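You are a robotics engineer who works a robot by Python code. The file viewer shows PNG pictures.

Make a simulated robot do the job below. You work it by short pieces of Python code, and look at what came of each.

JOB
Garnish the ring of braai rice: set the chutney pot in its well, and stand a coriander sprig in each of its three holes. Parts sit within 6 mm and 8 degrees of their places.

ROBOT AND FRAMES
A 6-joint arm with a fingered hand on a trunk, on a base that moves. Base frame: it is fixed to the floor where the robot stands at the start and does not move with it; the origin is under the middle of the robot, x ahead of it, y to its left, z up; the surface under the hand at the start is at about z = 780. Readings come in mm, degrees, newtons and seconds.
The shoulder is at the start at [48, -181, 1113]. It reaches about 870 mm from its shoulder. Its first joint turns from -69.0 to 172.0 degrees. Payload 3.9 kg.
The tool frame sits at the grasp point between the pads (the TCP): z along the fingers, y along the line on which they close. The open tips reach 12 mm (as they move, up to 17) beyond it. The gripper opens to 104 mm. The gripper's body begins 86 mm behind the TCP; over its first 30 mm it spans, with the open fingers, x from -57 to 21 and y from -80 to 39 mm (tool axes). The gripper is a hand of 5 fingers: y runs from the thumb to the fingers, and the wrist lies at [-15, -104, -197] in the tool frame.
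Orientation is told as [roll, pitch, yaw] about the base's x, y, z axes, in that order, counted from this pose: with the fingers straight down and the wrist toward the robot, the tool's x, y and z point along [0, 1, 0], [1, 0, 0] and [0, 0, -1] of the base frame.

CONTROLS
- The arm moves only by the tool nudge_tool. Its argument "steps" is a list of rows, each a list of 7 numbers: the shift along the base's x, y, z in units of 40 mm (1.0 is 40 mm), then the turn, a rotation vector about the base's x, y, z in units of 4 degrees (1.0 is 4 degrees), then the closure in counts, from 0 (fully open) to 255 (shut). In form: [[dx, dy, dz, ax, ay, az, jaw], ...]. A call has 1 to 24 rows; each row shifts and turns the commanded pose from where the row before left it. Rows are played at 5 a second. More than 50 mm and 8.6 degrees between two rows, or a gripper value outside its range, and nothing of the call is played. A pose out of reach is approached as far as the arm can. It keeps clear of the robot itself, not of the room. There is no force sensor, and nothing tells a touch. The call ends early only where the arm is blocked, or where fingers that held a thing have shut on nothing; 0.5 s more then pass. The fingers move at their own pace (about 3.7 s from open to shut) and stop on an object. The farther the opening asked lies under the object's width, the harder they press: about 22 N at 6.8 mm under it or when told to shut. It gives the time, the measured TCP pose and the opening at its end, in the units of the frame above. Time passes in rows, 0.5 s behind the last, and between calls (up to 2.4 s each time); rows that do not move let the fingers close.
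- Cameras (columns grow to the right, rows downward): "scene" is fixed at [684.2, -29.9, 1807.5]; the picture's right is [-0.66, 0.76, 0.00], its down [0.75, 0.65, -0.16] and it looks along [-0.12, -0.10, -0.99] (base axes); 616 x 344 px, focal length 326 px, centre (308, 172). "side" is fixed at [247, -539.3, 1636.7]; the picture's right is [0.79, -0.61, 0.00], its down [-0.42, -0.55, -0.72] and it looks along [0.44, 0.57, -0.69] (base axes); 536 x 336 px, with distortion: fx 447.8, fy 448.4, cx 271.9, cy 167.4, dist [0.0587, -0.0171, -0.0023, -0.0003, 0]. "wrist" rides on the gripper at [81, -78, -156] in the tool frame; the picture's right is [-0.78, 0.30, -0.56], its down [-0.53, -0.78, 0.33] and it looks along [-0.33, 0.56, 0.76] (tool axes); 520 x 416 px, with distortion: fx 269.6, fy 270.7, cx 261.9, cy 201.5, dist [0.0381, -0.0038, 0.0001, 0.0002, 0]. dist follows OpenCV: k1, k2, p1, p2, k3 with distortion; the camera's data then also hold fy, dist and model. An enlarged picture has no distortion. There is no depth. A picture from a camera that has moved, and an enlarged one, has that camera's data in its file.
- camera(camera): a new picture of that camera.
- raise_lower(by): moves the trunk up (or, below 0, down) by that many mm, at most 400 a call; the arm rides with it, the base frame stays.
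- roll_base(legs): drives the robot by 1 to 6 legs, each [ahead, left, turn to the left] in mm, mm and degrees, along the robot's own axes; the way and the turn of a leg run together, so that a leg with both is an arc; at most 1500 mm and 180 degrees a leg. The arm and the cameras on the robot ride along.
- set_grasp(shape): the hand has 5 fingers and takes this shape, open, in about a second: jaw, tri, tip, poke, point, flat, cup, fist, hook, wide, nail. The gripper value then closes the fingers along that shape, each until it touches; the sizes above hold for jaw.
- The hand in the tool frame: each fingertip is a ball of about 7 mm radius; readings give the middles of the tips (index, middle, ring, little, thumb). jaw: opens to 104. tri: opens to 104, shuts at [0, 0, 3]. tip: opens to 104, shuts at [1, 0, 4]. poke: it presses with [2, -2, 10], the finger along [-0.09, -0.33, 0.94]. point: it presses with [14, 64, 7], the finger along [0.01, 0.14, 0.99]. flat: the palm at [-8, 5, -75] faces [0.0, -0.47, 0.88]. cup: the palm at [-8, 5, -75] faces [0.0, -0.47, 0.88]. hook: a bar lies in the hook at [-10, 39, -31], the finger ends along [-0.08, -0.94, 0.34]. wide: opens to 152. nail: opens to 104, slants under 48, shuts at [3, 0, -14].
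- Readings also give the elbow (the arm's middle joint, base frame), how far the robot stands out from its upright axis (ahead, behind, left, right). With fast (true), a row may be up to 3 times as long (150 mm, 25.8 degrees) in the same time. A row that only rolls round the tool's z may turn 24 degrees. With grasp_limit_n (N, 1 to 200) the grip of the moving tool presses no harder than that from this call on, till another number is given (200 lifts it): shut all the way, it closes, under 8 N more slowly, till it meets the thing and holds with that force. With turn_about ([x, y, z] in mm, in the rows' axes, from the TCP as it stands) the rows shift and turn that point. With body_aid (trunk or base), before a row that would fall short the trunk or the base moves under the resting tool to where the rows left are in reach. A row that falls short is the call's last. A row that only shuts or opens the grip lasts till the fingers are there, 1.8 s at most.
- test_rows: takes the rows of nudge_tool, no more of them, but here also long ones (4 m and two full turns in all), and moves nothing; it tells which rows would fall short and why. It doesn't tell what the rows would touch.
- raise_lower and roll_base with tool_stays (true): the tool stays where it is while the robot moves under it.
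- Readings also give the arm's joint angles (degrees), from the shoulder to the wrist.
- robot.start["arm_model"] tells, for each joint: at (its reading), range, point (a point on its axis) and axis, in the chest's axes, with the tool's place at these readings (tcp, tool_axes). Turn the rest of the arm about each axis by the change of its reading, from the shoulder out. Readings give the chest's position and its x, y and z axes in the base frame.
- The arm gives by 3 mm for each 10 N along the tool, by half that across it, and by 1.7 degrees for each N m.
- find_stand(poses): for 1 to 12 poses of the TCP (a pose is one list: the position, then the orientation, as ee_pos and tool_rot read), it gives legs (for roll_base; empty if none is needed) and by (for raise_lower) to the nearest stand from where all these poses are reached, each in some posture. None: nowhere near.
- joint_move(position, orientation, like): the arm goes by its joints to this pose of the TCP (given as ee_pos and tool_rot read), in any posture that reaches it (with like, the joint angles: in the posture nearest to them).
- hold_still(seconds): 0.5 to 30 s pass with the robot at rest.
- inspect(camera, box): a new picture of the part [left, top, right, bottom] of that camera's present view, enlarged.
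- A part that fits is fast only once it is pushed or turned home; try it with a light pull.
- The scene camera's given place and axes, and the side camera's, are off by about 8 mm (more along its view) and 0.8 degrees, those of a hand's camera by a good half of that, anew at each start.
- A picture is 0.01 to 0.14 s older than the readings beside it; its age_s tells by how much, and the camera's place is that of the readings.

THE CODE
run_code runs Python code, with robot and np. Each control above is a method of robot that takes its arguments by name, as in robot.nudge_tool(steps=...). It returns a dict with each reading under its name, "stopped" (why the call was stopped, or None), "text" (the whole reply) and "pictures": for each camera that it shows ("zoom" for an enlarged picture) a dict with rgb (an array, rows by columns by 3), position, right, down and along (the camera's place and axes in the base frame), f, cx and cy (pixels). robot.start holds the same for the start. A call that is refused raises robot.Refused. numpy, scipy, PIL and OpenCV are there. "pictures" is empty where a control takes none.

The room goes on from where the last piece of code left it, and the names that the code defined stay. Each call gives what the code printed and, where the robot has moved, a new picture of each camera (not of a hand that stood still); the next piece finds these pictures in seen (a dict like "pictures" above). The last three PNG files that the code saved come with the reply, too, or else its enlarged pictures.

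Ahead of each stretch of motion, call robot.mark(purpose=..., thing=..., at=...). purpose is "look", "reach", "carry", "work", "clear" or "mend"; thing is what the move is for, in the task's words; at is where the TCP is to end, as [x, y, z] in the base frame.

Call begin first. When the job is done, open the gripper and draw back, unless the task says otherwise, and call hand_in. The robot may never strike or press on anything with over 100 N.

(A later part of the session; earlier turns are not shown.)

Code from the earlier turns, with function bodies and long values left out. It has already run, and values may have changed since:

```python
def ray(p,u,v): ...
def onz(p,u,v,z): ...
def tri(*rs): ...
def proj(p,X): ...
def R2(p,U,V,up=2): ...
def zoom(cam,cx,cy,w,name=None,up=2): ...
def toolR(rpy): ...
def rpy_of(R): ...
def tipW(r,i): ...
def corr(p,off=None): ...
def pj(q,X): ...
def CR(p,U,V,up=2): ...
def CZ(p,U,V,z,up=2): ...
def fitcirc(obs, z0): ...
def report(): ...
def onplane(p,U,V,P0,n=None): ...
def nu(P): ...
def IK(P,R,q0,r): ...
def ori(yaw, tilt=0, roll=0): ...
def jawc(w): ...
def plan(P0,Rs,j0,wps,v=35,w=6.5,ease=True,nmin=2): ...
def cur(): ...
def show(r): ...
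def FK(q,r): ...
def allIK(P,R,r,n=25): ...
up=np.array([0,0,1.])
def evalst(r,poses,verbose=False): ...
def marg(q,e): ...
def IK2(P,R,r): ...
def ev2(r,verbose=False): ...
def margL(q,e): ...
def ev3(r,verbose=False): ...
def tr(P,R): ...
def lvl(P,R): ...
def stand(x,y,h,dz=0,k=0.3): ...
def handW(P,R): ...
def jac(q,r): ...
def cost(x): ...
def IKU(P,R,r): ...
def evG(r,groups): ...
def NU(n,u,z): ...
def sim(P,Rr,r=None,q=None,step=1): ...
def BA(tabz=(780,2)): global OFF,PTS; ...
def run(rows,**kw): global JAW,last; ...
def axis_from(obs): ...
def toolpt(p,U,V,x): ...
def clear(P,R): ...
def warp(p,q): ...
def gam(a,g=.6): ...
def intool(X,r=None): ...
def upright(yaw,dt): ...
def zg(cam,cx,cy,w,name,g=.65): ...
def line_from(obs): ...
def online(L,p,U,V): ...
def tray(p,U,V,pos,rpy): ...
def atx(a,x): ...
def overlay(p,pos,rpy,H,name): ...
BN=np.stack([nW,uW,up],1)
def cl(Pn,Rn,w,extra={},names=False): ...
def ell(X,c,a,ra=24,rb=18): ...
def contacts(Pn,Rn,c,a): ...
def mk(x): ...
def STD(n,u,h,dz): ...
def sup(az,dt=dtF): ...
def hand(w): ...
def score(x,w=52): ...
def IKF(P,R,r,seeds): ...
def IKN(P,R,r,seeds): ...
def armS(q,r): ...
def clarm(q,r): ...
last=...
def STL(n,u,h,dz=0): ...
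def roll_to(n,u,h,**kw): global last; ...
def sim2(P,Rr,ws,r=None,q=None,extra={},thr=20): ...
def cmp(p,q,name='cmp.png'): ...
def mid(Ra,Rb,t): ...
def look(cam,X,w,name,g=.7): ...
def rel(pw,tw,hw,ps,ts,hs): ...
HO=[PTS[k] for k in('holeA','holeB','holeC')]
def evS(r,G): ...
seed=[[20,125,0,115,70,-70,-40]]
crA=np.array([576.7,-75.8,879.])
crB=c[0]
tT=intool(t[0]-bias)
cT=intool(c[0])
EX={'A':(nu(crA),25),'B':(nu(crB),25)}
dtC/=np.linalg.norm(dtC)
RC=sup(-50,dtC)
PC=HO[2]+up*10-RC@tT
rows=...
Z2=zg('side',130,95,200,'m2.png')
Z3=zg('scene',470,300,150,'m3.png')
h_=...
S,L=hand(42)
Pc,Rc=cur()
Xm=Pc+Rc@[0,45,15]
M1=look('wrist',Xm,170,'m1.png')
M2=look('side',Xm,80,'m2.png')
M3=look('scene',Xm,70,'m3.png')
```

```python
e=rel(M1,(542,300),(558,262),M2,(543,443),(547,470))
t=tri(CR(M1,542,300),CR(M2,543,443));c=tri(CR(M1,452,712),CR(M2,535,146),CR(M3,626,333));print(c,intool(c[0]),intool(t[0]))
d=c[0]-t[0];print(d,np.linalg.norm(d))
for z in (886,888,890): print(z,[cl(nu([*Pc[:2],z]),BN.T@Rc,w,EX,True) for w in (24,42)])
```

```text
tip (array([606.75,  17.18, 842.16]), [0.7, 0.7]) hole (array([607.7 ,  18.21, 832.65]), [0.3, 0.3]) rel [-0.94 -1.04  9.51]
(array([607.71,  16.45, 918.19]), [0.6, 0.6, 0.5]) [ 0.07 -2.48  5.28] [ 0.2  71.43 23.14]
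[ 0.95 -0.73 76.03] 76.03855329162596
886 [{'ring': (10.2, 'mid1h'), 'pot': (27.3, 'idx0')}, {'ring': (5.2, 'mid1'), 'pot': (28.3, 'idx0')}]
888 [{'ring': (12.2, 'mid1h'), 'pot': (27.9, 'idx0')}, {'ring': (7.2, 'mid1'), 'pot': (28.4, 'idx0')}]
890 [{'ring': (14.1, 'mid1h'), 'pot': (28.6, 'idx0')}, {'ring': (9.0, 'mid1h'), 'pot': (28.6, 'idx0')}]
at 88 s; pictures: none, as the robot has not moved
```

```python
P1=Pc+[.6,.9,-6];P2=Pc+[.3,1.0,-31]
rows,P_,R_=plan(Pc,Rc,255,[(P1,Rc,255,6),(P2,Rc,255,9)])
assert robot.test_rows(steps=rows)['text'].startswith('every')
run(rows)
Pc,Rc=cur();Xm=Pc+Rc@[0,25,10];print(Pc-P2)
M1=look('wrist',Xm,170,'m1.png');M2=look('side',Xm,80,'m2.png');M3=look('scene',Xm,70,'m3.png')
for p in (M1,M2,M3): print([(pj(corr(p),X_)*2).round().tolist() for X_ in (Pc+Rc@tT,HO[2],Pc+Rc@cT)])
```

```text
{'stopped': None, 'clock': 89.1, 'ee_pos': [605.8, 22.8, 887.5], 'tool_rot': [1.2, 75.7, 117.7], 'opening': 23.0, 'fingertips': [[9.0, 13.0, 3.8], [-8.3, 18.6, 3.9], [-24.6, -5.9, -62.2], [-35.9, -6.9, -67.5], [0.0, -22.8, 2.9]], 'joint angles': [22.0, 124.0, 0.0, 113.2, 94.0, -102.6, -43.8], 'elbow': [367.6, -85.8, 1081.7], 'chest position': [-30.4, 134.8, 914.9], 'robot x, y, heading': [-90.1, 68.0, 51.9]}
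[0.3 0.2 1.4]
[[567.0, 192.0], [539.0, 275.0], [474.0, 600.0]]
[[547.0, 505.0], [544.0, 443.0], [541.0, 227.0]]
[[589.0, 349.0], [596.0, 339.0], [620.0, 339.0]]
at 89 s; pictures: scene, wrist, side, m1.png, m2.png, m3.png
```

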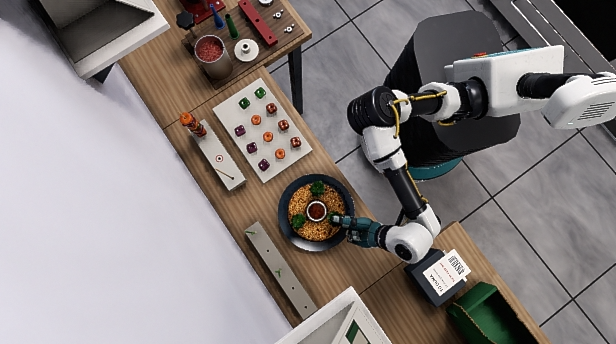

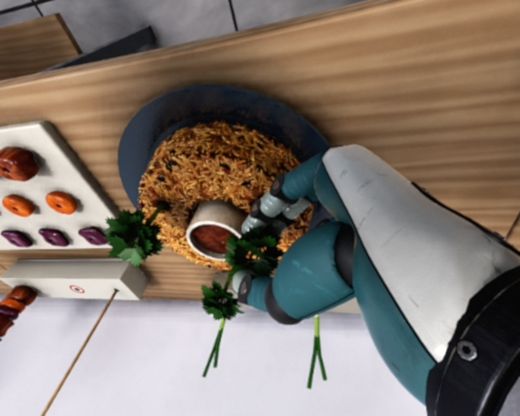

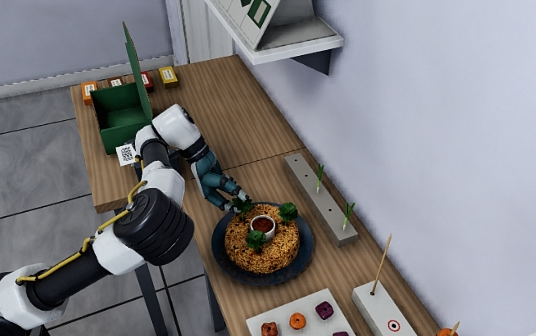

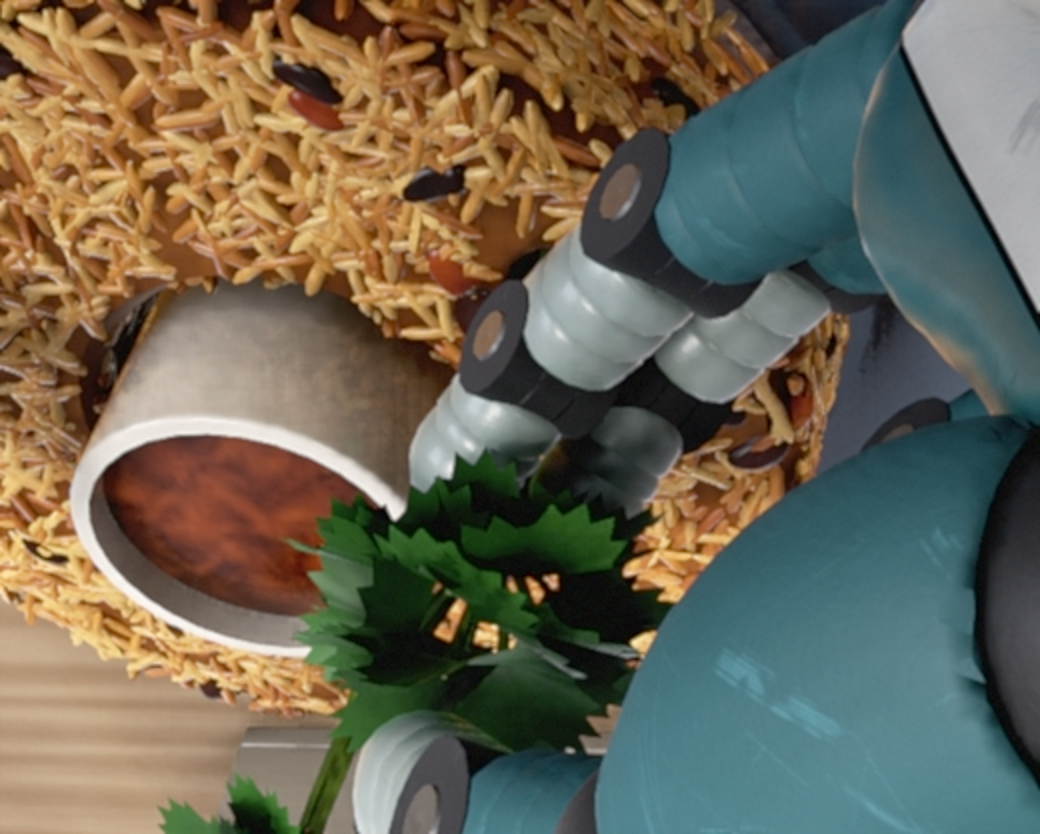

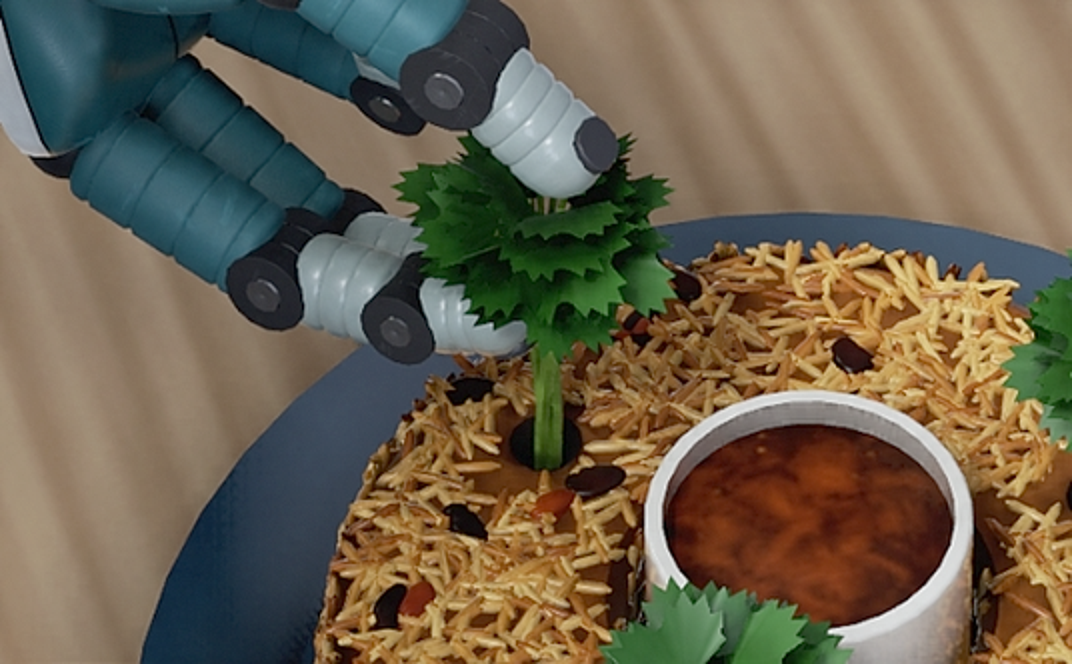

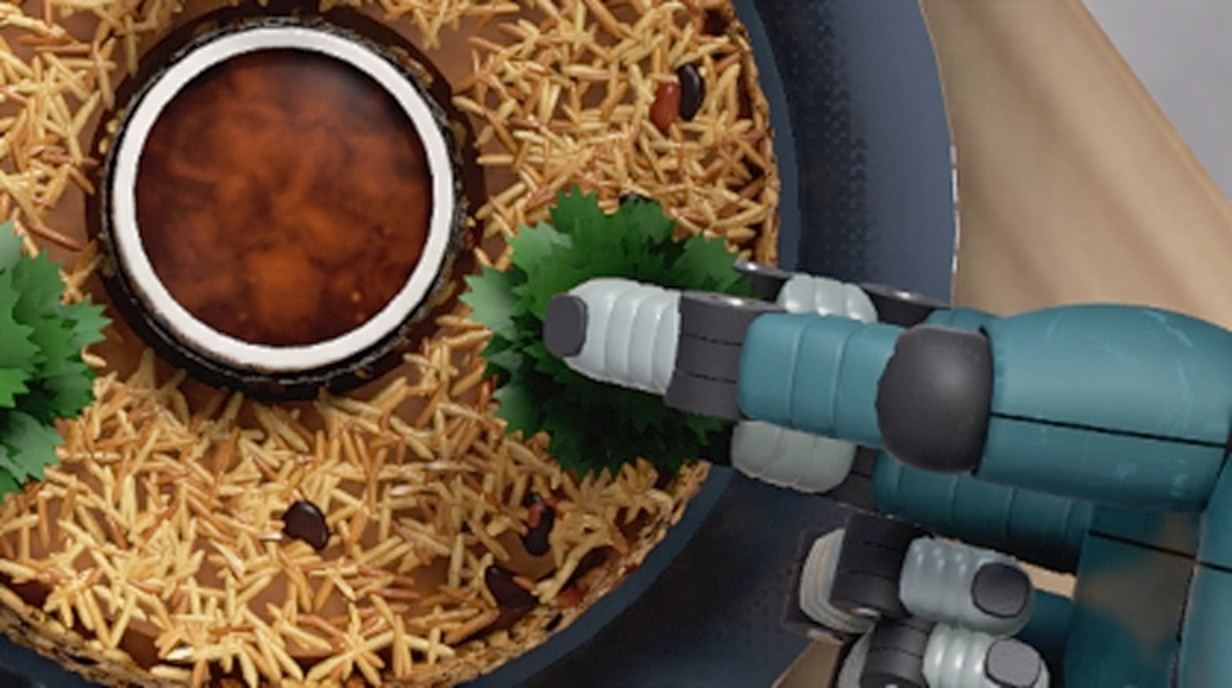

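```python
hz=Rc[:,2]*[1,1,0];hz/=np.linalg.norm(hz)
Rf=sup(-25,dtC);Pf=NU(525,255,965)
rows,P_,R_=plan(Pc,Rc,148,[(Pc-hz*18,Rc,148,10),(Pc-hz*42+up*2,Rc,148,15),(Pc-hz*72+up*28,mid(Rc,Rf,.4),115,22),(Pf,Rf,30,22)])
ws=[43]+[104*(1-r[6]/255) for r in rows];print([r[6] for r in rows])
sim2(P_,R_,ws,extra=dict(EX,C=(nu(HO[2]+up*47),25)),thr=25)
rows=[[0]*6+[148.]]*2+rows
print(robot.test_rows(steps=rows)['text'])
```

```text
[148.0, 148.0, 148.0, 148.0, 137.0, 120.0, 97.0, 69.0, 41.0, 30.0]
[583. 168. 888.] [  22  123  113   93 -103  -44] 0.0 0.49 {'ring': (6.3, 'mid1'), 'C': (-9.0, 'idx0')}
[580. 170. 888.] [  21  124  113   94 -102  -44] 0.0 0.5 {'ring': (6.3, 'mid1'), 'C': (-7.5, 'idx0')}
[574. 177. 888.] [  20  127  113   96 -100  -43] 0.0 0.53 {'ring': (7.8, 'mid1'), 'C': (-2.2, 'idx0')}
[567. 186. 888.] [ 18 130 114  99 -97 -42] 0.0 0.57 {'ring': (14.4, 'mid0h'), 'C': (6.3, 'idx0')}
[558. 196. 889.] [ 16 134 114 102 -94 -41] 0.0 0.61 {'ring': (23.2, 'idx0'), 'C': (16.4, 'th0')}
[548. 207. 895.] [ 17 138 116 104 -91 -42] 0.0 0.61 {}
[538. 219. 910.] [ 19 142 118 106 -88 -46] 0.0 0.62 {}
[533. 230. 925.] [ 20 145 118 108 -85 -50] 0.0 0.63 {}
[529. 241. 941.] [ 23 147 119 108 -83 -55] 4.5 0.62 {}
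[526. 251. 958.] [ 26 147 120 107 -82 -59] 12.7 0.6 {}
[525. 255. 965.] [ 27 147 121 107 -81 -61] 15.7 0.6 {}
would fall short: row 10, 11, 12 (row 10: joint 2 at its end (1 is at the shoulder); short by 16.0 mm and 4.0 degrees; another posture of the arm reaches the last pose; with body_aid the robot looks for a place from which the rows are in reach)
fingertips at the last pose, as now bent (base frame): [[565.0, 114.0, 951.0], [575.0, 128.0, 946.0], [541.0, 178.0, 986.0], [544.0, 189.0, 988.0], [577.0, 116.0, 986.0]]
at 89 s; pictures: scene, wrist, side
```

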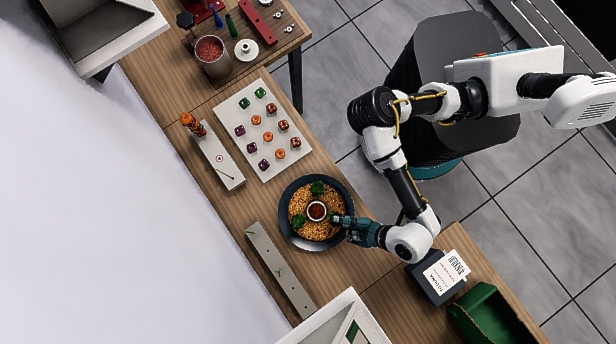

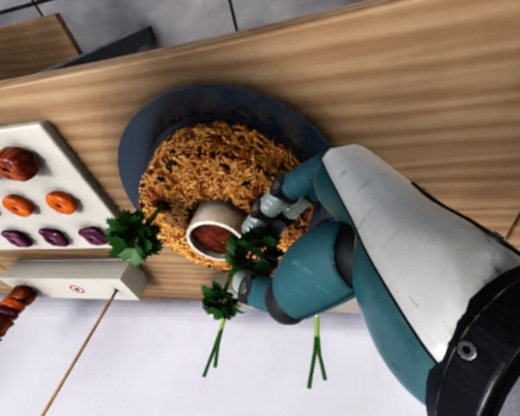

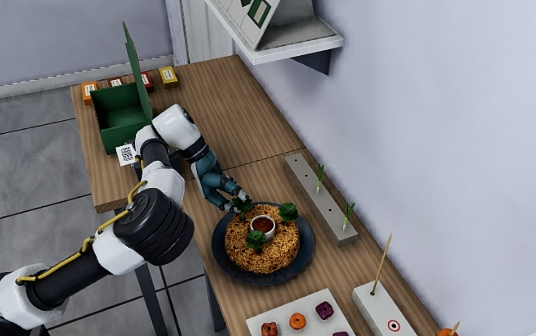

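```python
Rf=sup(-8,dtC);Pf=NU(535,272,945)
rows,P_,R_=plan(Pc,Rc,148,[(Pc-hz*18,Rc,148,10),(Pc-hz*42+up*2,mid(Rc,Rf,.08),148,15),(Pc-hz*70+up*24,mid(Rc,Rf,.45),115,22),(Pf,Rf,40,22)])
ws=[43]+[104*(1-r[6]/255) for r in rows];print([r[6] for r in rows])
sim2(P_,R_,ws,extra=dict(EX,C=(nu(HO[2]+up*47),25)),thr=25)
rows=[[0]*6+[148.]]*2+rows
tx=robot.test_rows(steps=rows)['text'];print(tx)
```

```text
[148.0, 148.0, 148.0, 148.0, 137.0, 124.0, 108.0, 88.0, 68.0, 48.0, 40.0]
[583. 168. 888.] [  22  123  113   93 -103  -44] 0.0 0.49 {'ring': (6.3, 'mid1'), 'C': (-9.0, 'idx0')}
[580. 171. 888.] [  21  124  113   94 -102  -44] 0.0 0.5 {'ring': (6.3, 'mid1'), 'C': (-7.4, 'idx0')}
[574. 178. 888.] [  20  127  113   96 -100  -43] 0.0 0.53 {'ring': (8.2, 'mid1'), 'C': (-1.6, 'idx0')}
[566. 187. 888.] [ 19 130 114  99 -97 -42] 0.0 0.56 {'ring': (15.6, 'mid0h'), 'C': (7.7, 'idx0')}
[556. 198. 889.] [ 18 134 116 101 -94 -42] 0.0 0.57 {'ring': (24.7, 'idx0'), 'C': (18.6, 'th0')}
[548. 207. 895.] [ 20 135 119 100 -92 -45] 0.0 0.54 {}
[540. 215. 905.] [ 23 136 123 100 -90 -48] 0.0 0.5 {}
[536. 225. 915.] [ 25 137 125  99 -88 -52] 0.0 0.49 {}
[534. 237. 923.] [ 27 139 126  99 -85 -57] 0.0 0.48 {}
[533. 250. 932.] [ 29 140 127  99 -81 -62] 0.0 0.47 {}
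[534. 265. 941.] [ 30 142 127  99 -78 -67] 0.0 0.48 {}
[535. 272. 945.] [ 30 142 126  99 -76 -69] 0.0 0.48 {}
every row is in reach
fingertips at the last pose, as now bent (base frame): [[581.0, 127.0, 931.0], [586.0, 143.0, 926.0], [539.0, 180.0, 966.0], [539.0, 192.0, 968.0], [592.0, 132.0, 966.0]]
at 89 s; pictures: scene, wrist, side
```

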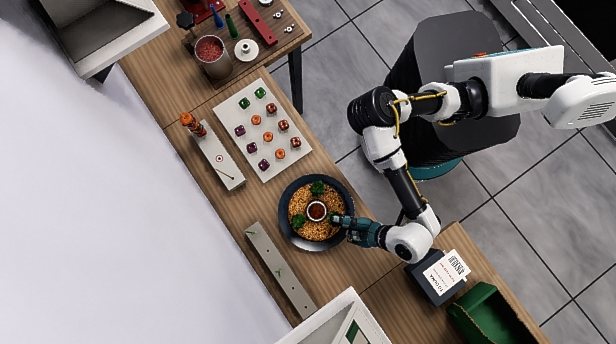

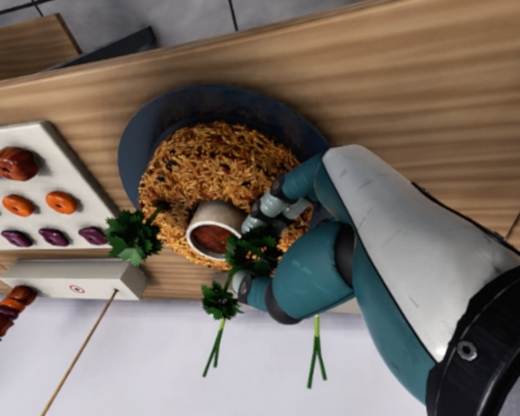

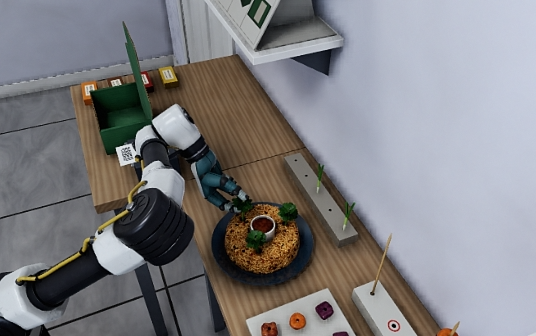

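```python
robot.mark(purpose="clear",thing="third coriander sprig",at=[float(x) for x in Pf])
run(rows)
Xm=np.array([622.9,-36.8,855.])
M1=look('wrist',Xm,240,'m1.png');M2=look('side',Xm,130,'m2.png');M3=look('scene',Xm,125,'m3.png')
for p in (M1,M2,M3): print([(pj(corr(p),X_)*2).round().tolist() for X_ in (*HO,crA,crB,HO[2]+up*46)])
```

```text
{'stopped': None, 'clock': 93.0, 'ee_pos': [585.3, 135.8, 944.7], 'tool_rot': [0.6, 75.3, 158.6], 'opening': 90.2, 'fingertips': [[9.5, 51.8, 3.6], [-8.7, 50.2, 4.0], [-24.3, -7.2, -55.1], [-36.8, -9.0, -62.2], [0.7, -52.2, 2.9]], 'joint angles': [29.8, 143.6, 0.0, 126.4, 99.8, -75.2, -69.5], 'elbow': [288.7, -62.1, 1167.7], 'chest position': [-31.6, 134.8, 914.0], 'robot x, y, heading': [-90.1, 68.0, 51.9]}
[[248.0, 154.0], [435.0, 524.0], [684.0, 385.0], [79.0, 214.0], [299.0, 633.0], [590.0, 498.0]]
[[508.0, 549.0], [721.0, 320.0], [377.0, 287.0], [480.0, 451.0], [747.0, 226.0], [372.0, 180.0]]
[[595.0, 159.0], [458.0, 459.0], [787.0, 427.0], [620.0, 130.0], [433.0, 446.0], [801.0, 423.0]]
at 93 s; pictures: scene, wrist, side, m1.png, m2.png, m3.png
```

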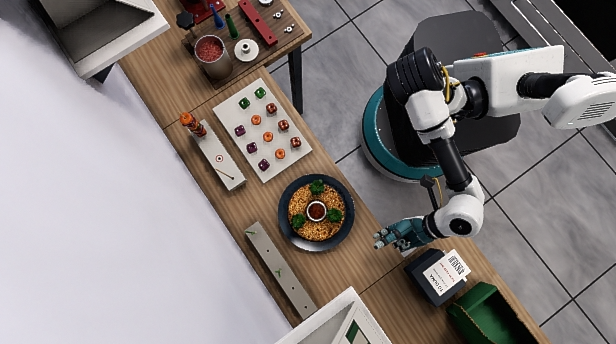

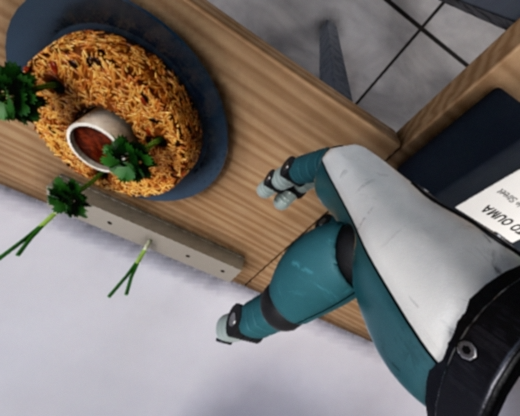

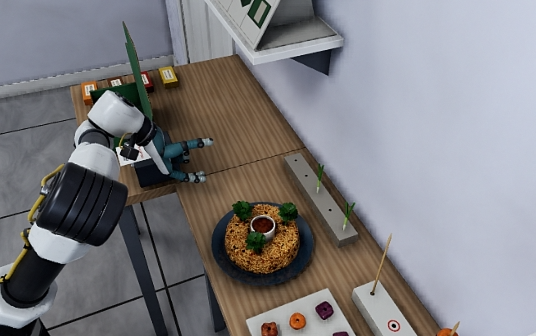

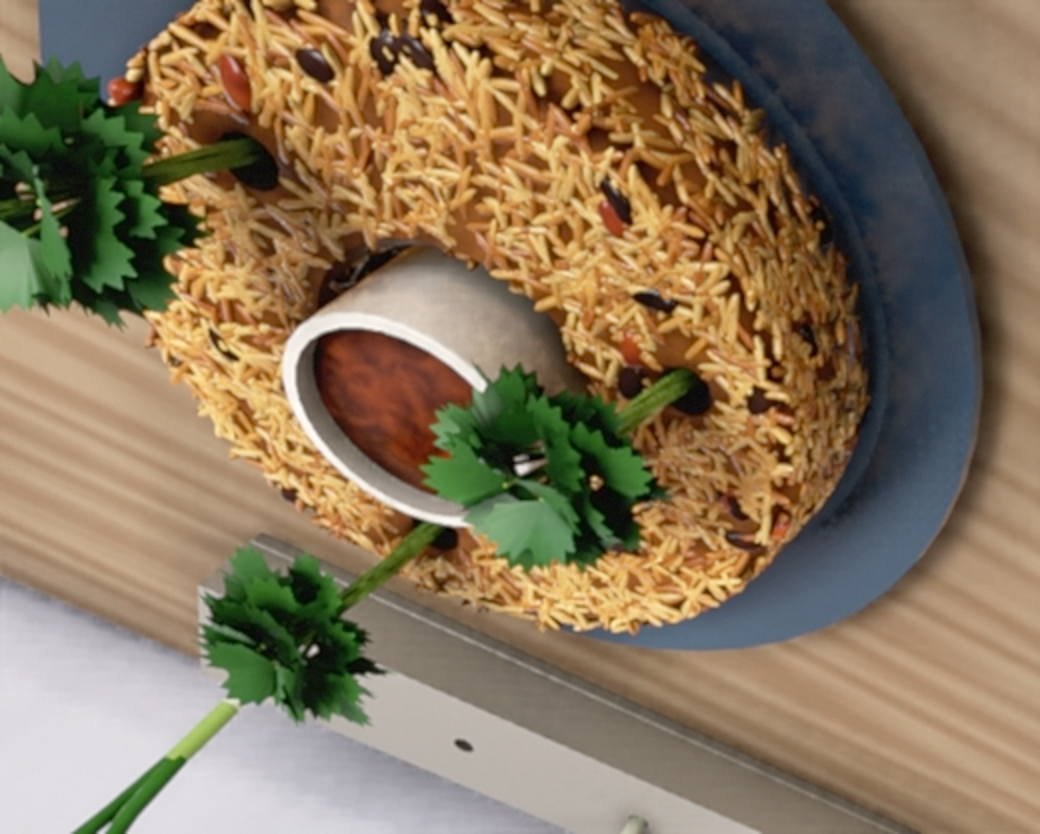

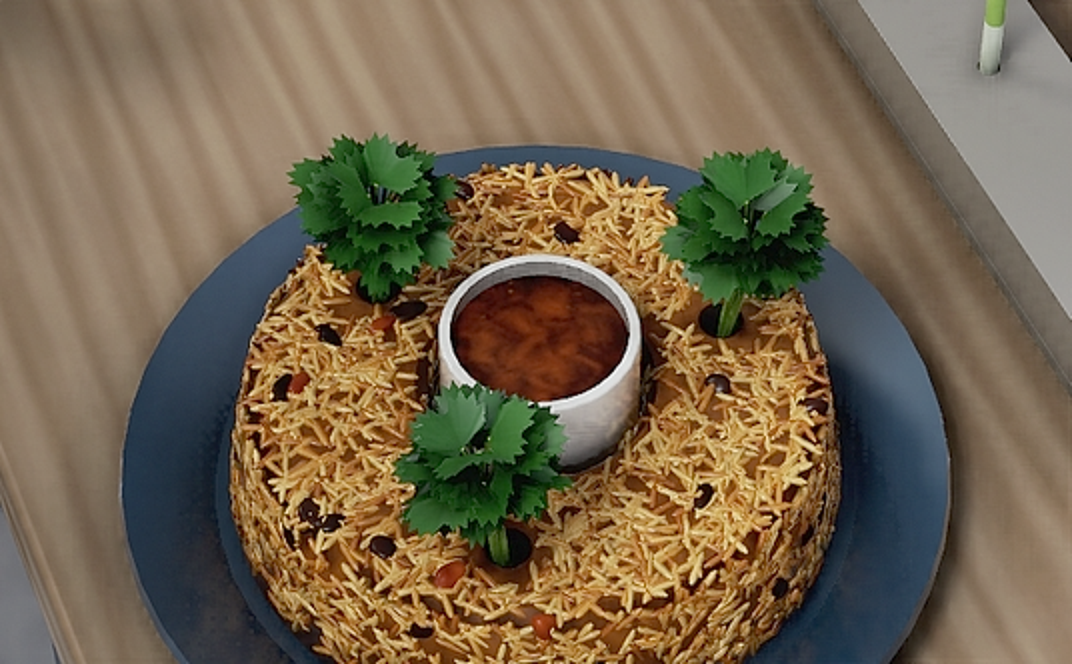

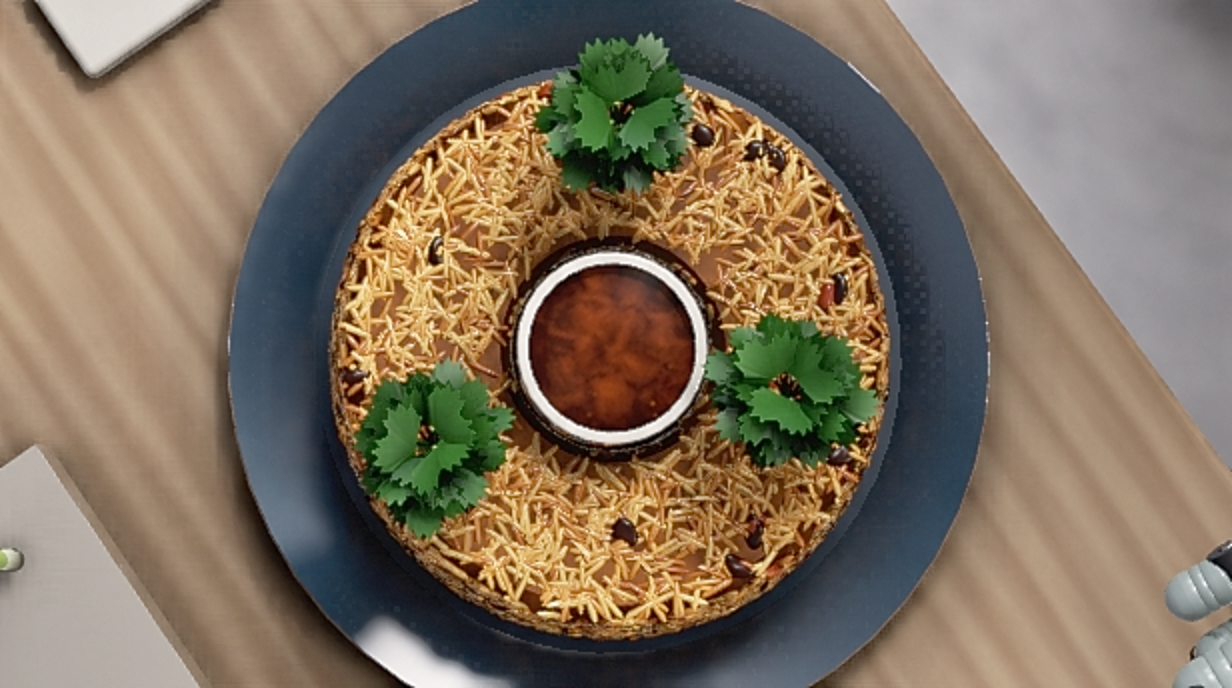

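```python
Xm=HO[2]+up*28+[-3,-3,0]
M1=look('wrist',Xm,100,'m1.png');M2=look('side',Xm,60,'m2.png');M3=look('scene',Xm,50,'m3.png')
for p in (M1,M2,M3): print([(pj(corr(p),X_)*2).round().tolist() for X_ in (HO[2],HO[2]+up*46)])
```

```text
[[678.0, 298.0], [454.0, 569.0]]
[[548.0, 447.0], [537.0, 216.0]]
[[600.0, 385.0], [634.0, 376.0]]
at 93 s; pictures: m1.png, m2.png, m3.png
```

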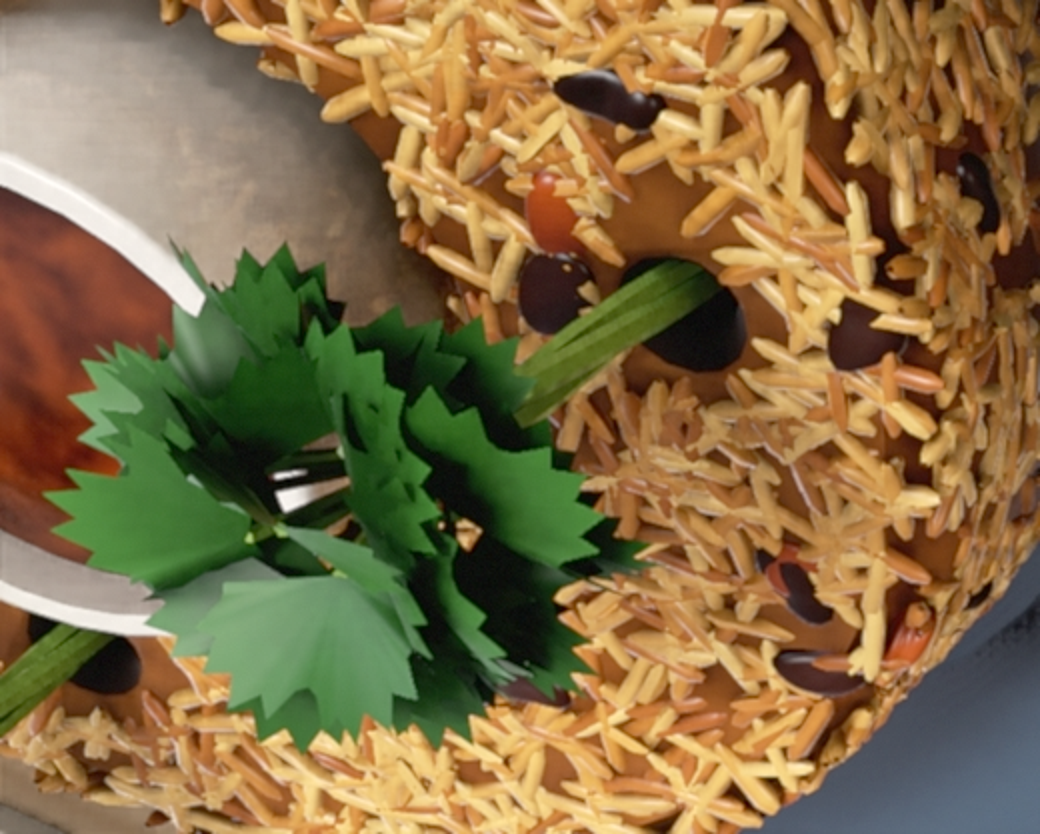

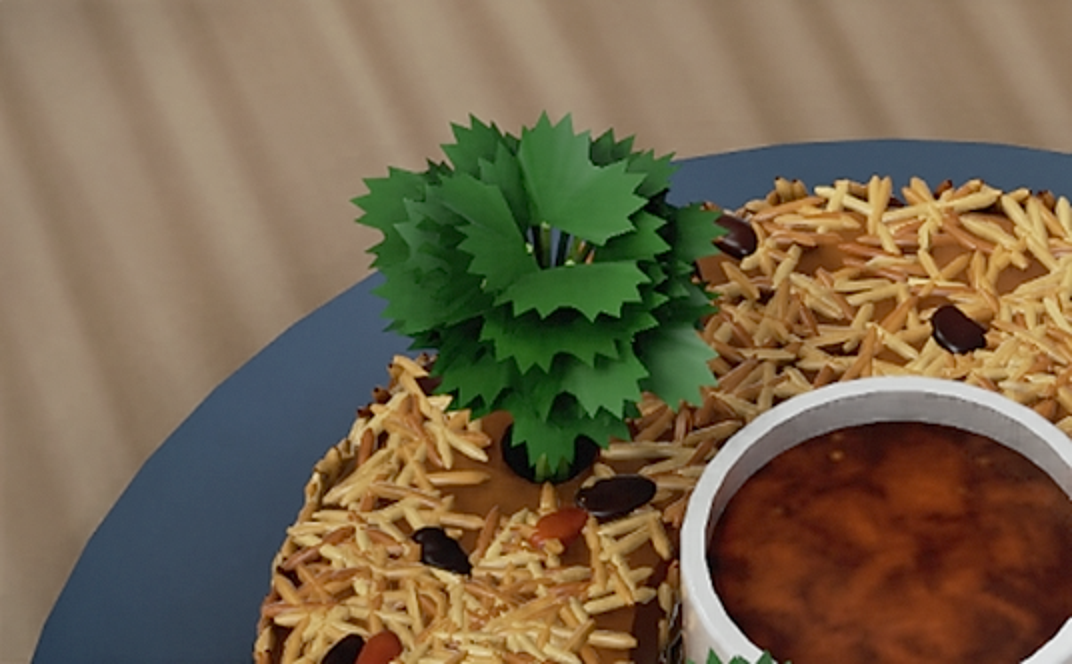

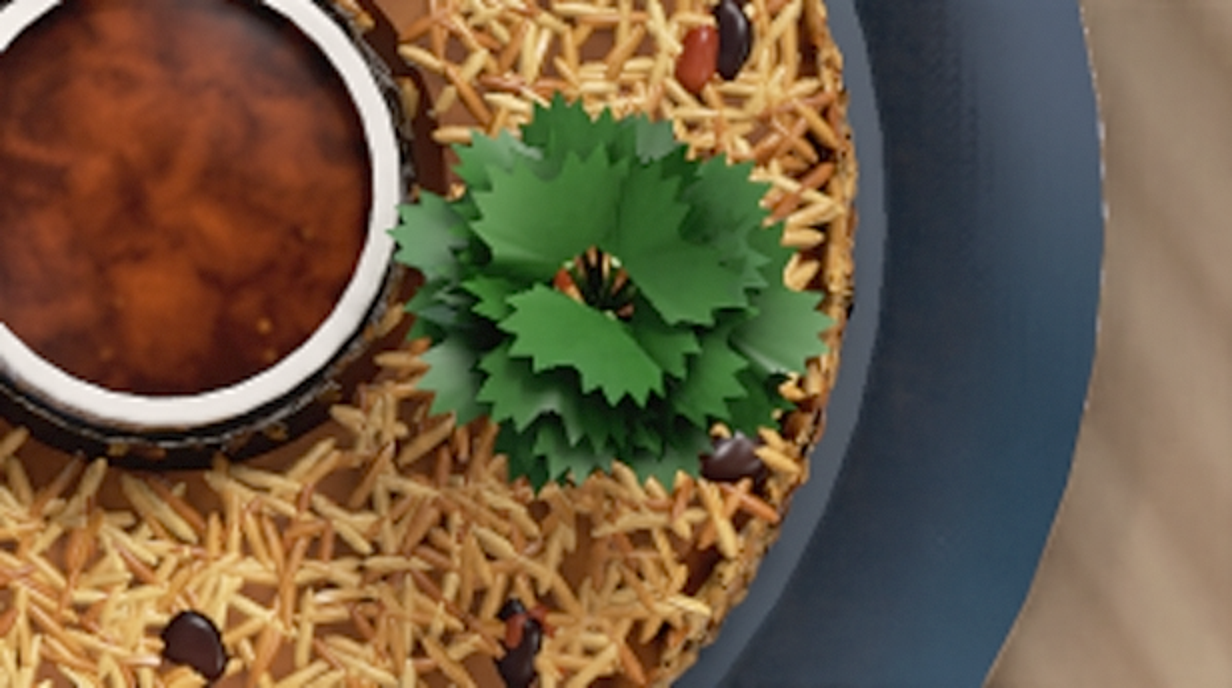

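```python
C1,C2,C3=M1,M2,M3
c=tri(CR(M1,355,505),CR(M2,545,282),CR(M3,607,297));h=tri(CR(M1,682,313),CR(M2,550,448));print(c,h,HO[2],c[0]-h[0])
c2=tri(CR(M1,355,505),CR(M2,545,282));print(c2,c2[0]-h[0])
top=tri(CR(M1,290,547),CR(M2,553,245),CR(M3,597,285));print(top,top[0]-h[0])
Xm=c[0]
D1=look('wrist',Xm,86,'m1.png');D2=look('side',Xm,40,'m2.png');D3=look('scene',Xm,36,'m3.png')
```

```text
(array([602.3 ,   9.36, 878.48]), [0.9, 0.9, 0.5]) (array([607.86,  18.15, 832.63]), [0.7, 0.7]) [606.87  17.88 832.9 ] [-5.55 -8.79 45.86]
(array([602.64,   9.11, 878.25]), [0.9, 0.9]) [-5.22 -9.04 45.62]
(array([602.57,   7.62, 886.17]), [0.5, 0.4, 0.2]) [ -5.29 -10.53  53.54]
at 93 s; pictures: m1.png, m2.png, m3.png
```

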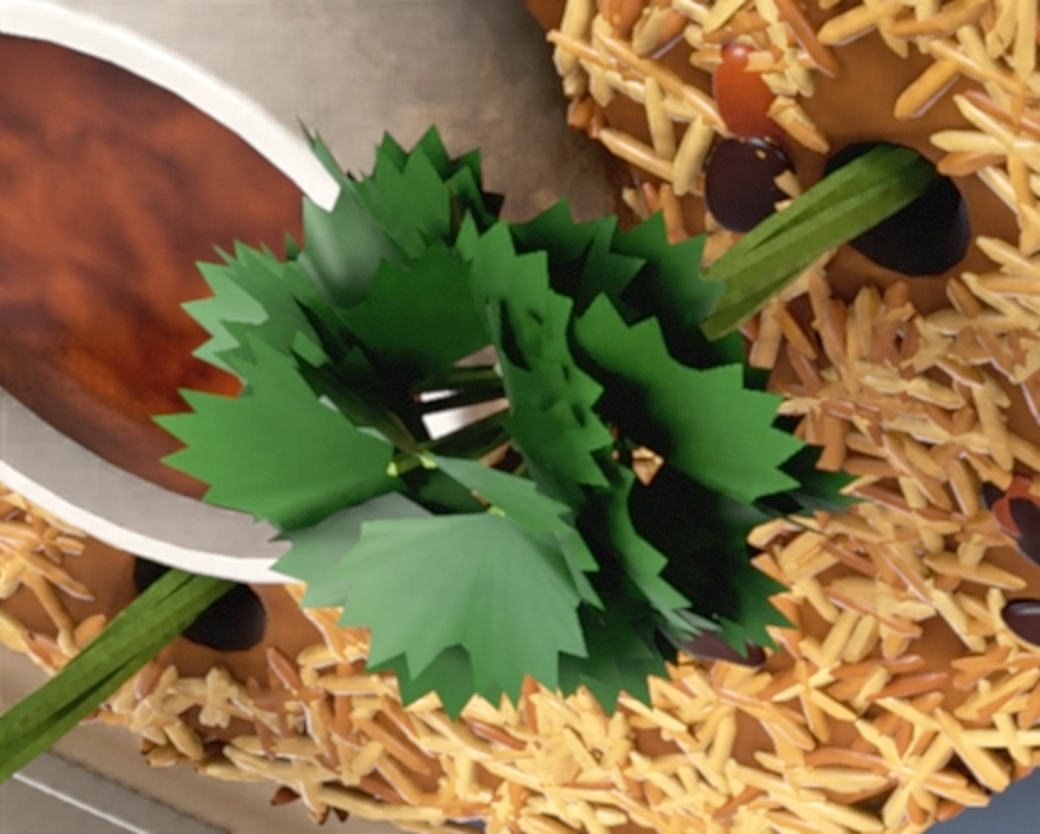

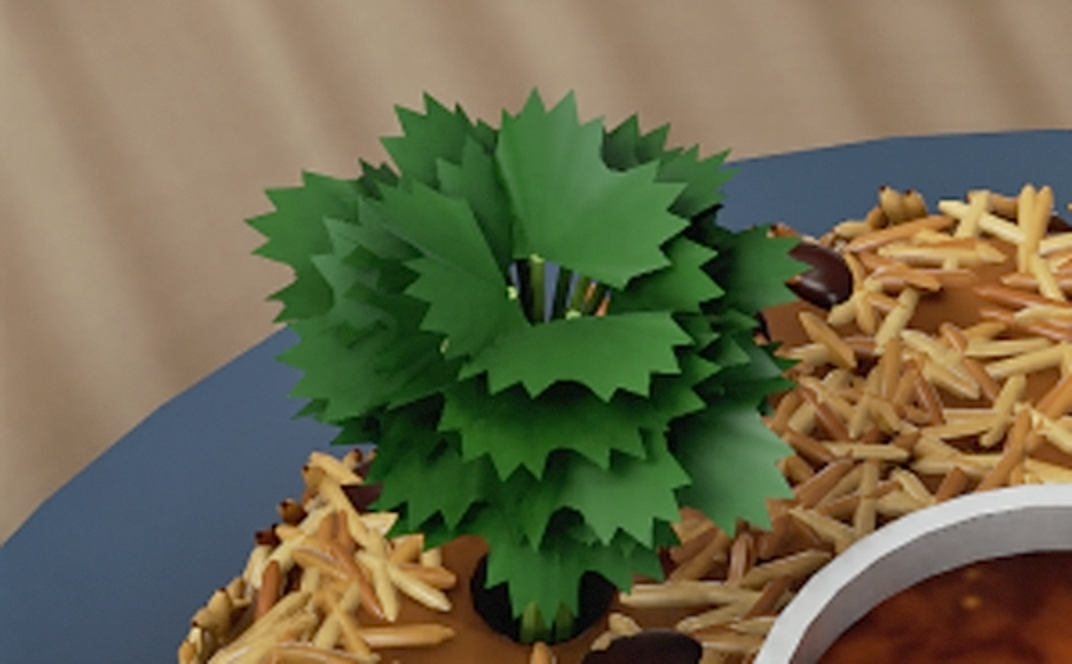

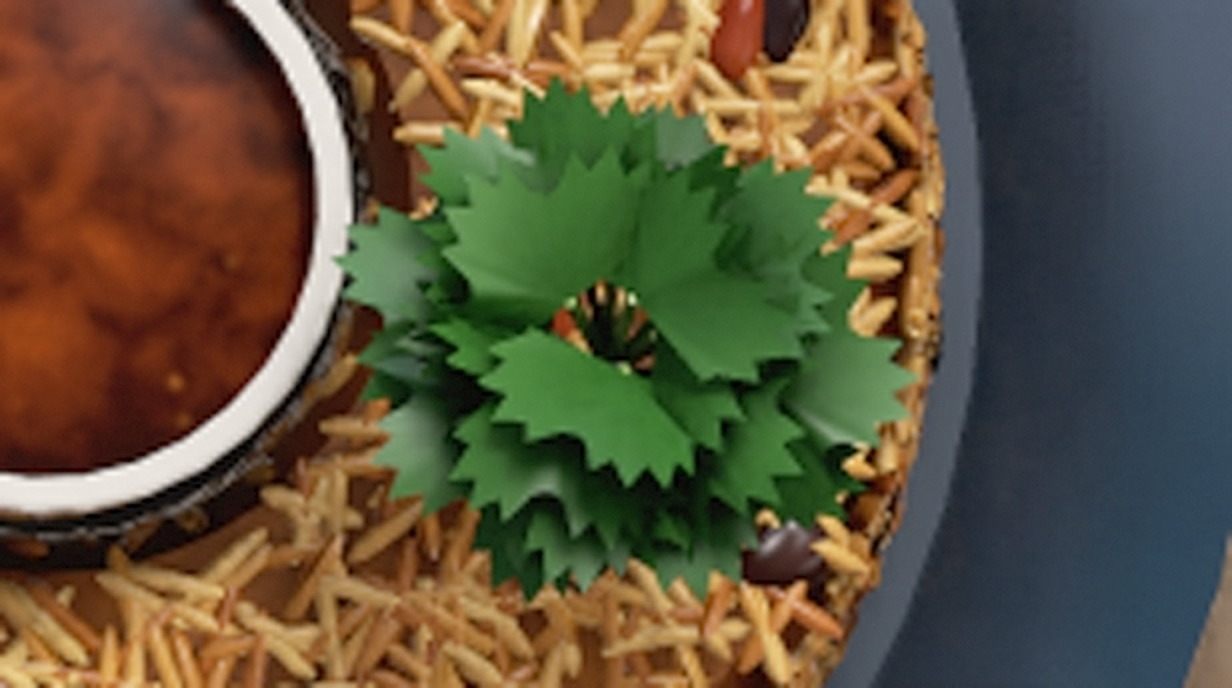

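```python
crC=c[0]
Xm=HO[0]+up*28+[-4,0,0]
A1=look('wrist',Xm,100,'m1.png');A2=look('side',Xm,60,'m2.png');A3=look('scene',Xm,50,'m3.png')
for p in (A1,A2,A3): print([(pj(corr(p),X_)*2).round().tolist() for X_ in (HO[0],HO[0]+up*46,crA)])
```

```text
[[590.0, 341.0], [183.0, 560.0], [181.0, 487.0]]
[[563.0, 453.0], [561.0, 225.0], [504.0, 241.0]]
[[587.0, 394.0], [597.0, 352.0], [649.0, 320.0]]
at 93 s; pictures: m1.png, m2.png, m3.png
```

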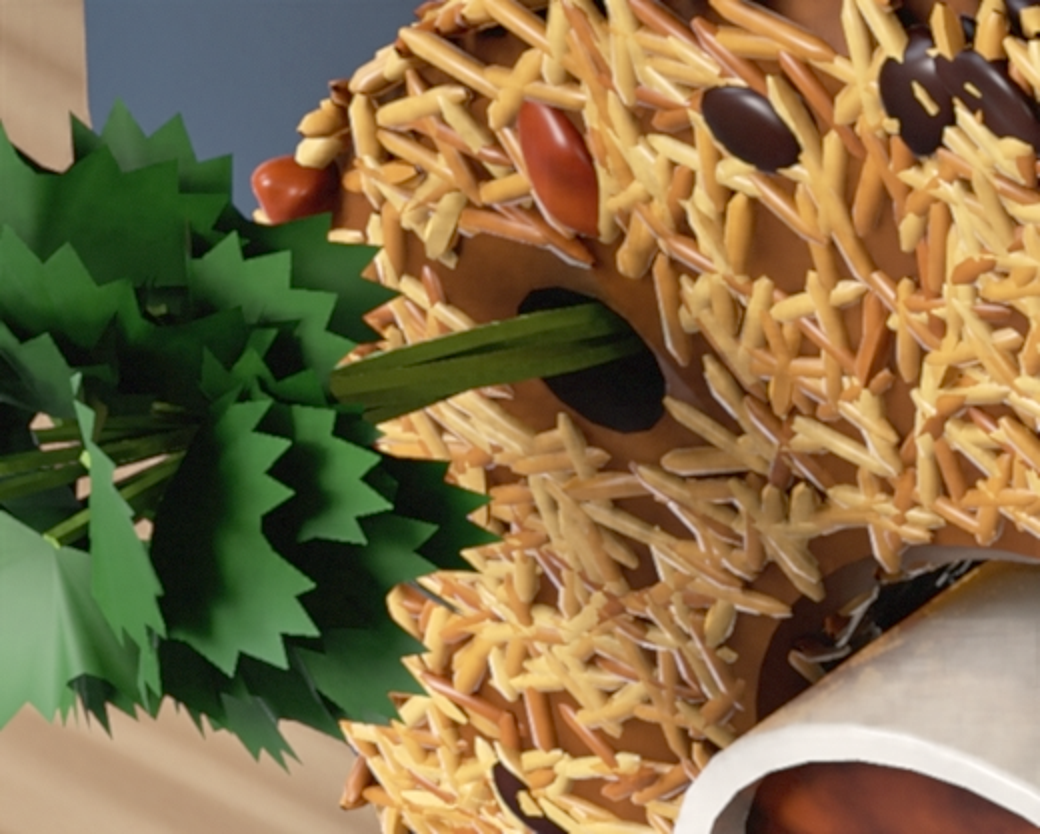

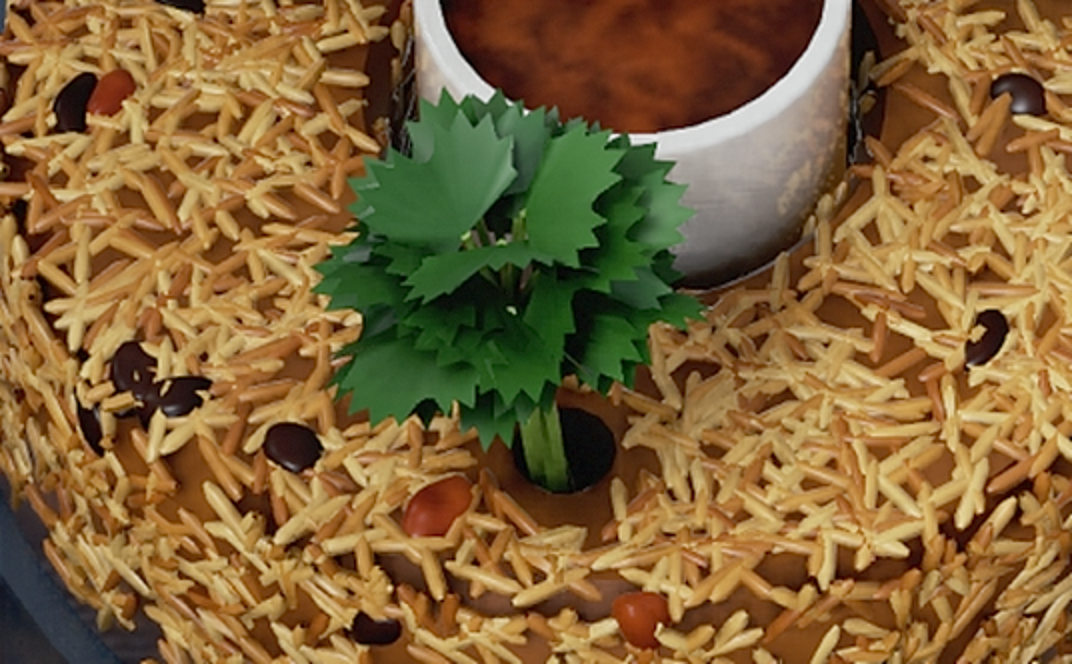

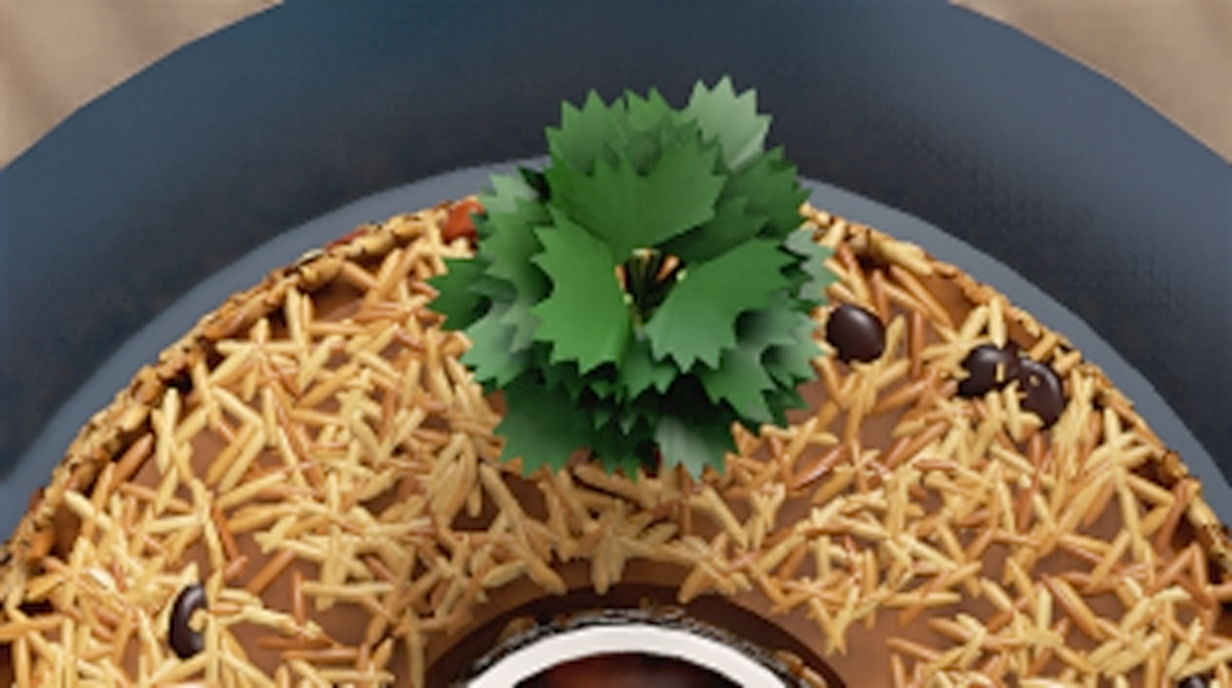

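```python
Xm=HO[1]+up*28+[1,-4,0]
B1=look('wrist',Xm,90,'m1.png');B2=look('side',Xm,60,'m2.png');B3=look('scene',Xm,50,'m3.png')
for p in (B1,B2,B3): print([(pj(corr(p),X_)*2).round().tolist() for X_ in (HO[1],HO[1]+up*46,crB)])
```

```text
[[723.0, 249.0], [434.0, 548.0], [362.0, 540.0]]
[[502.0, 455.0], [514.0, 225.0], [560.0, 251.0]]
[[650.0, 364.0], [644.0, 359.0], [587.0, 331.0]]
at 93 s; pictures: m1.png, m2.png, m3.png
```

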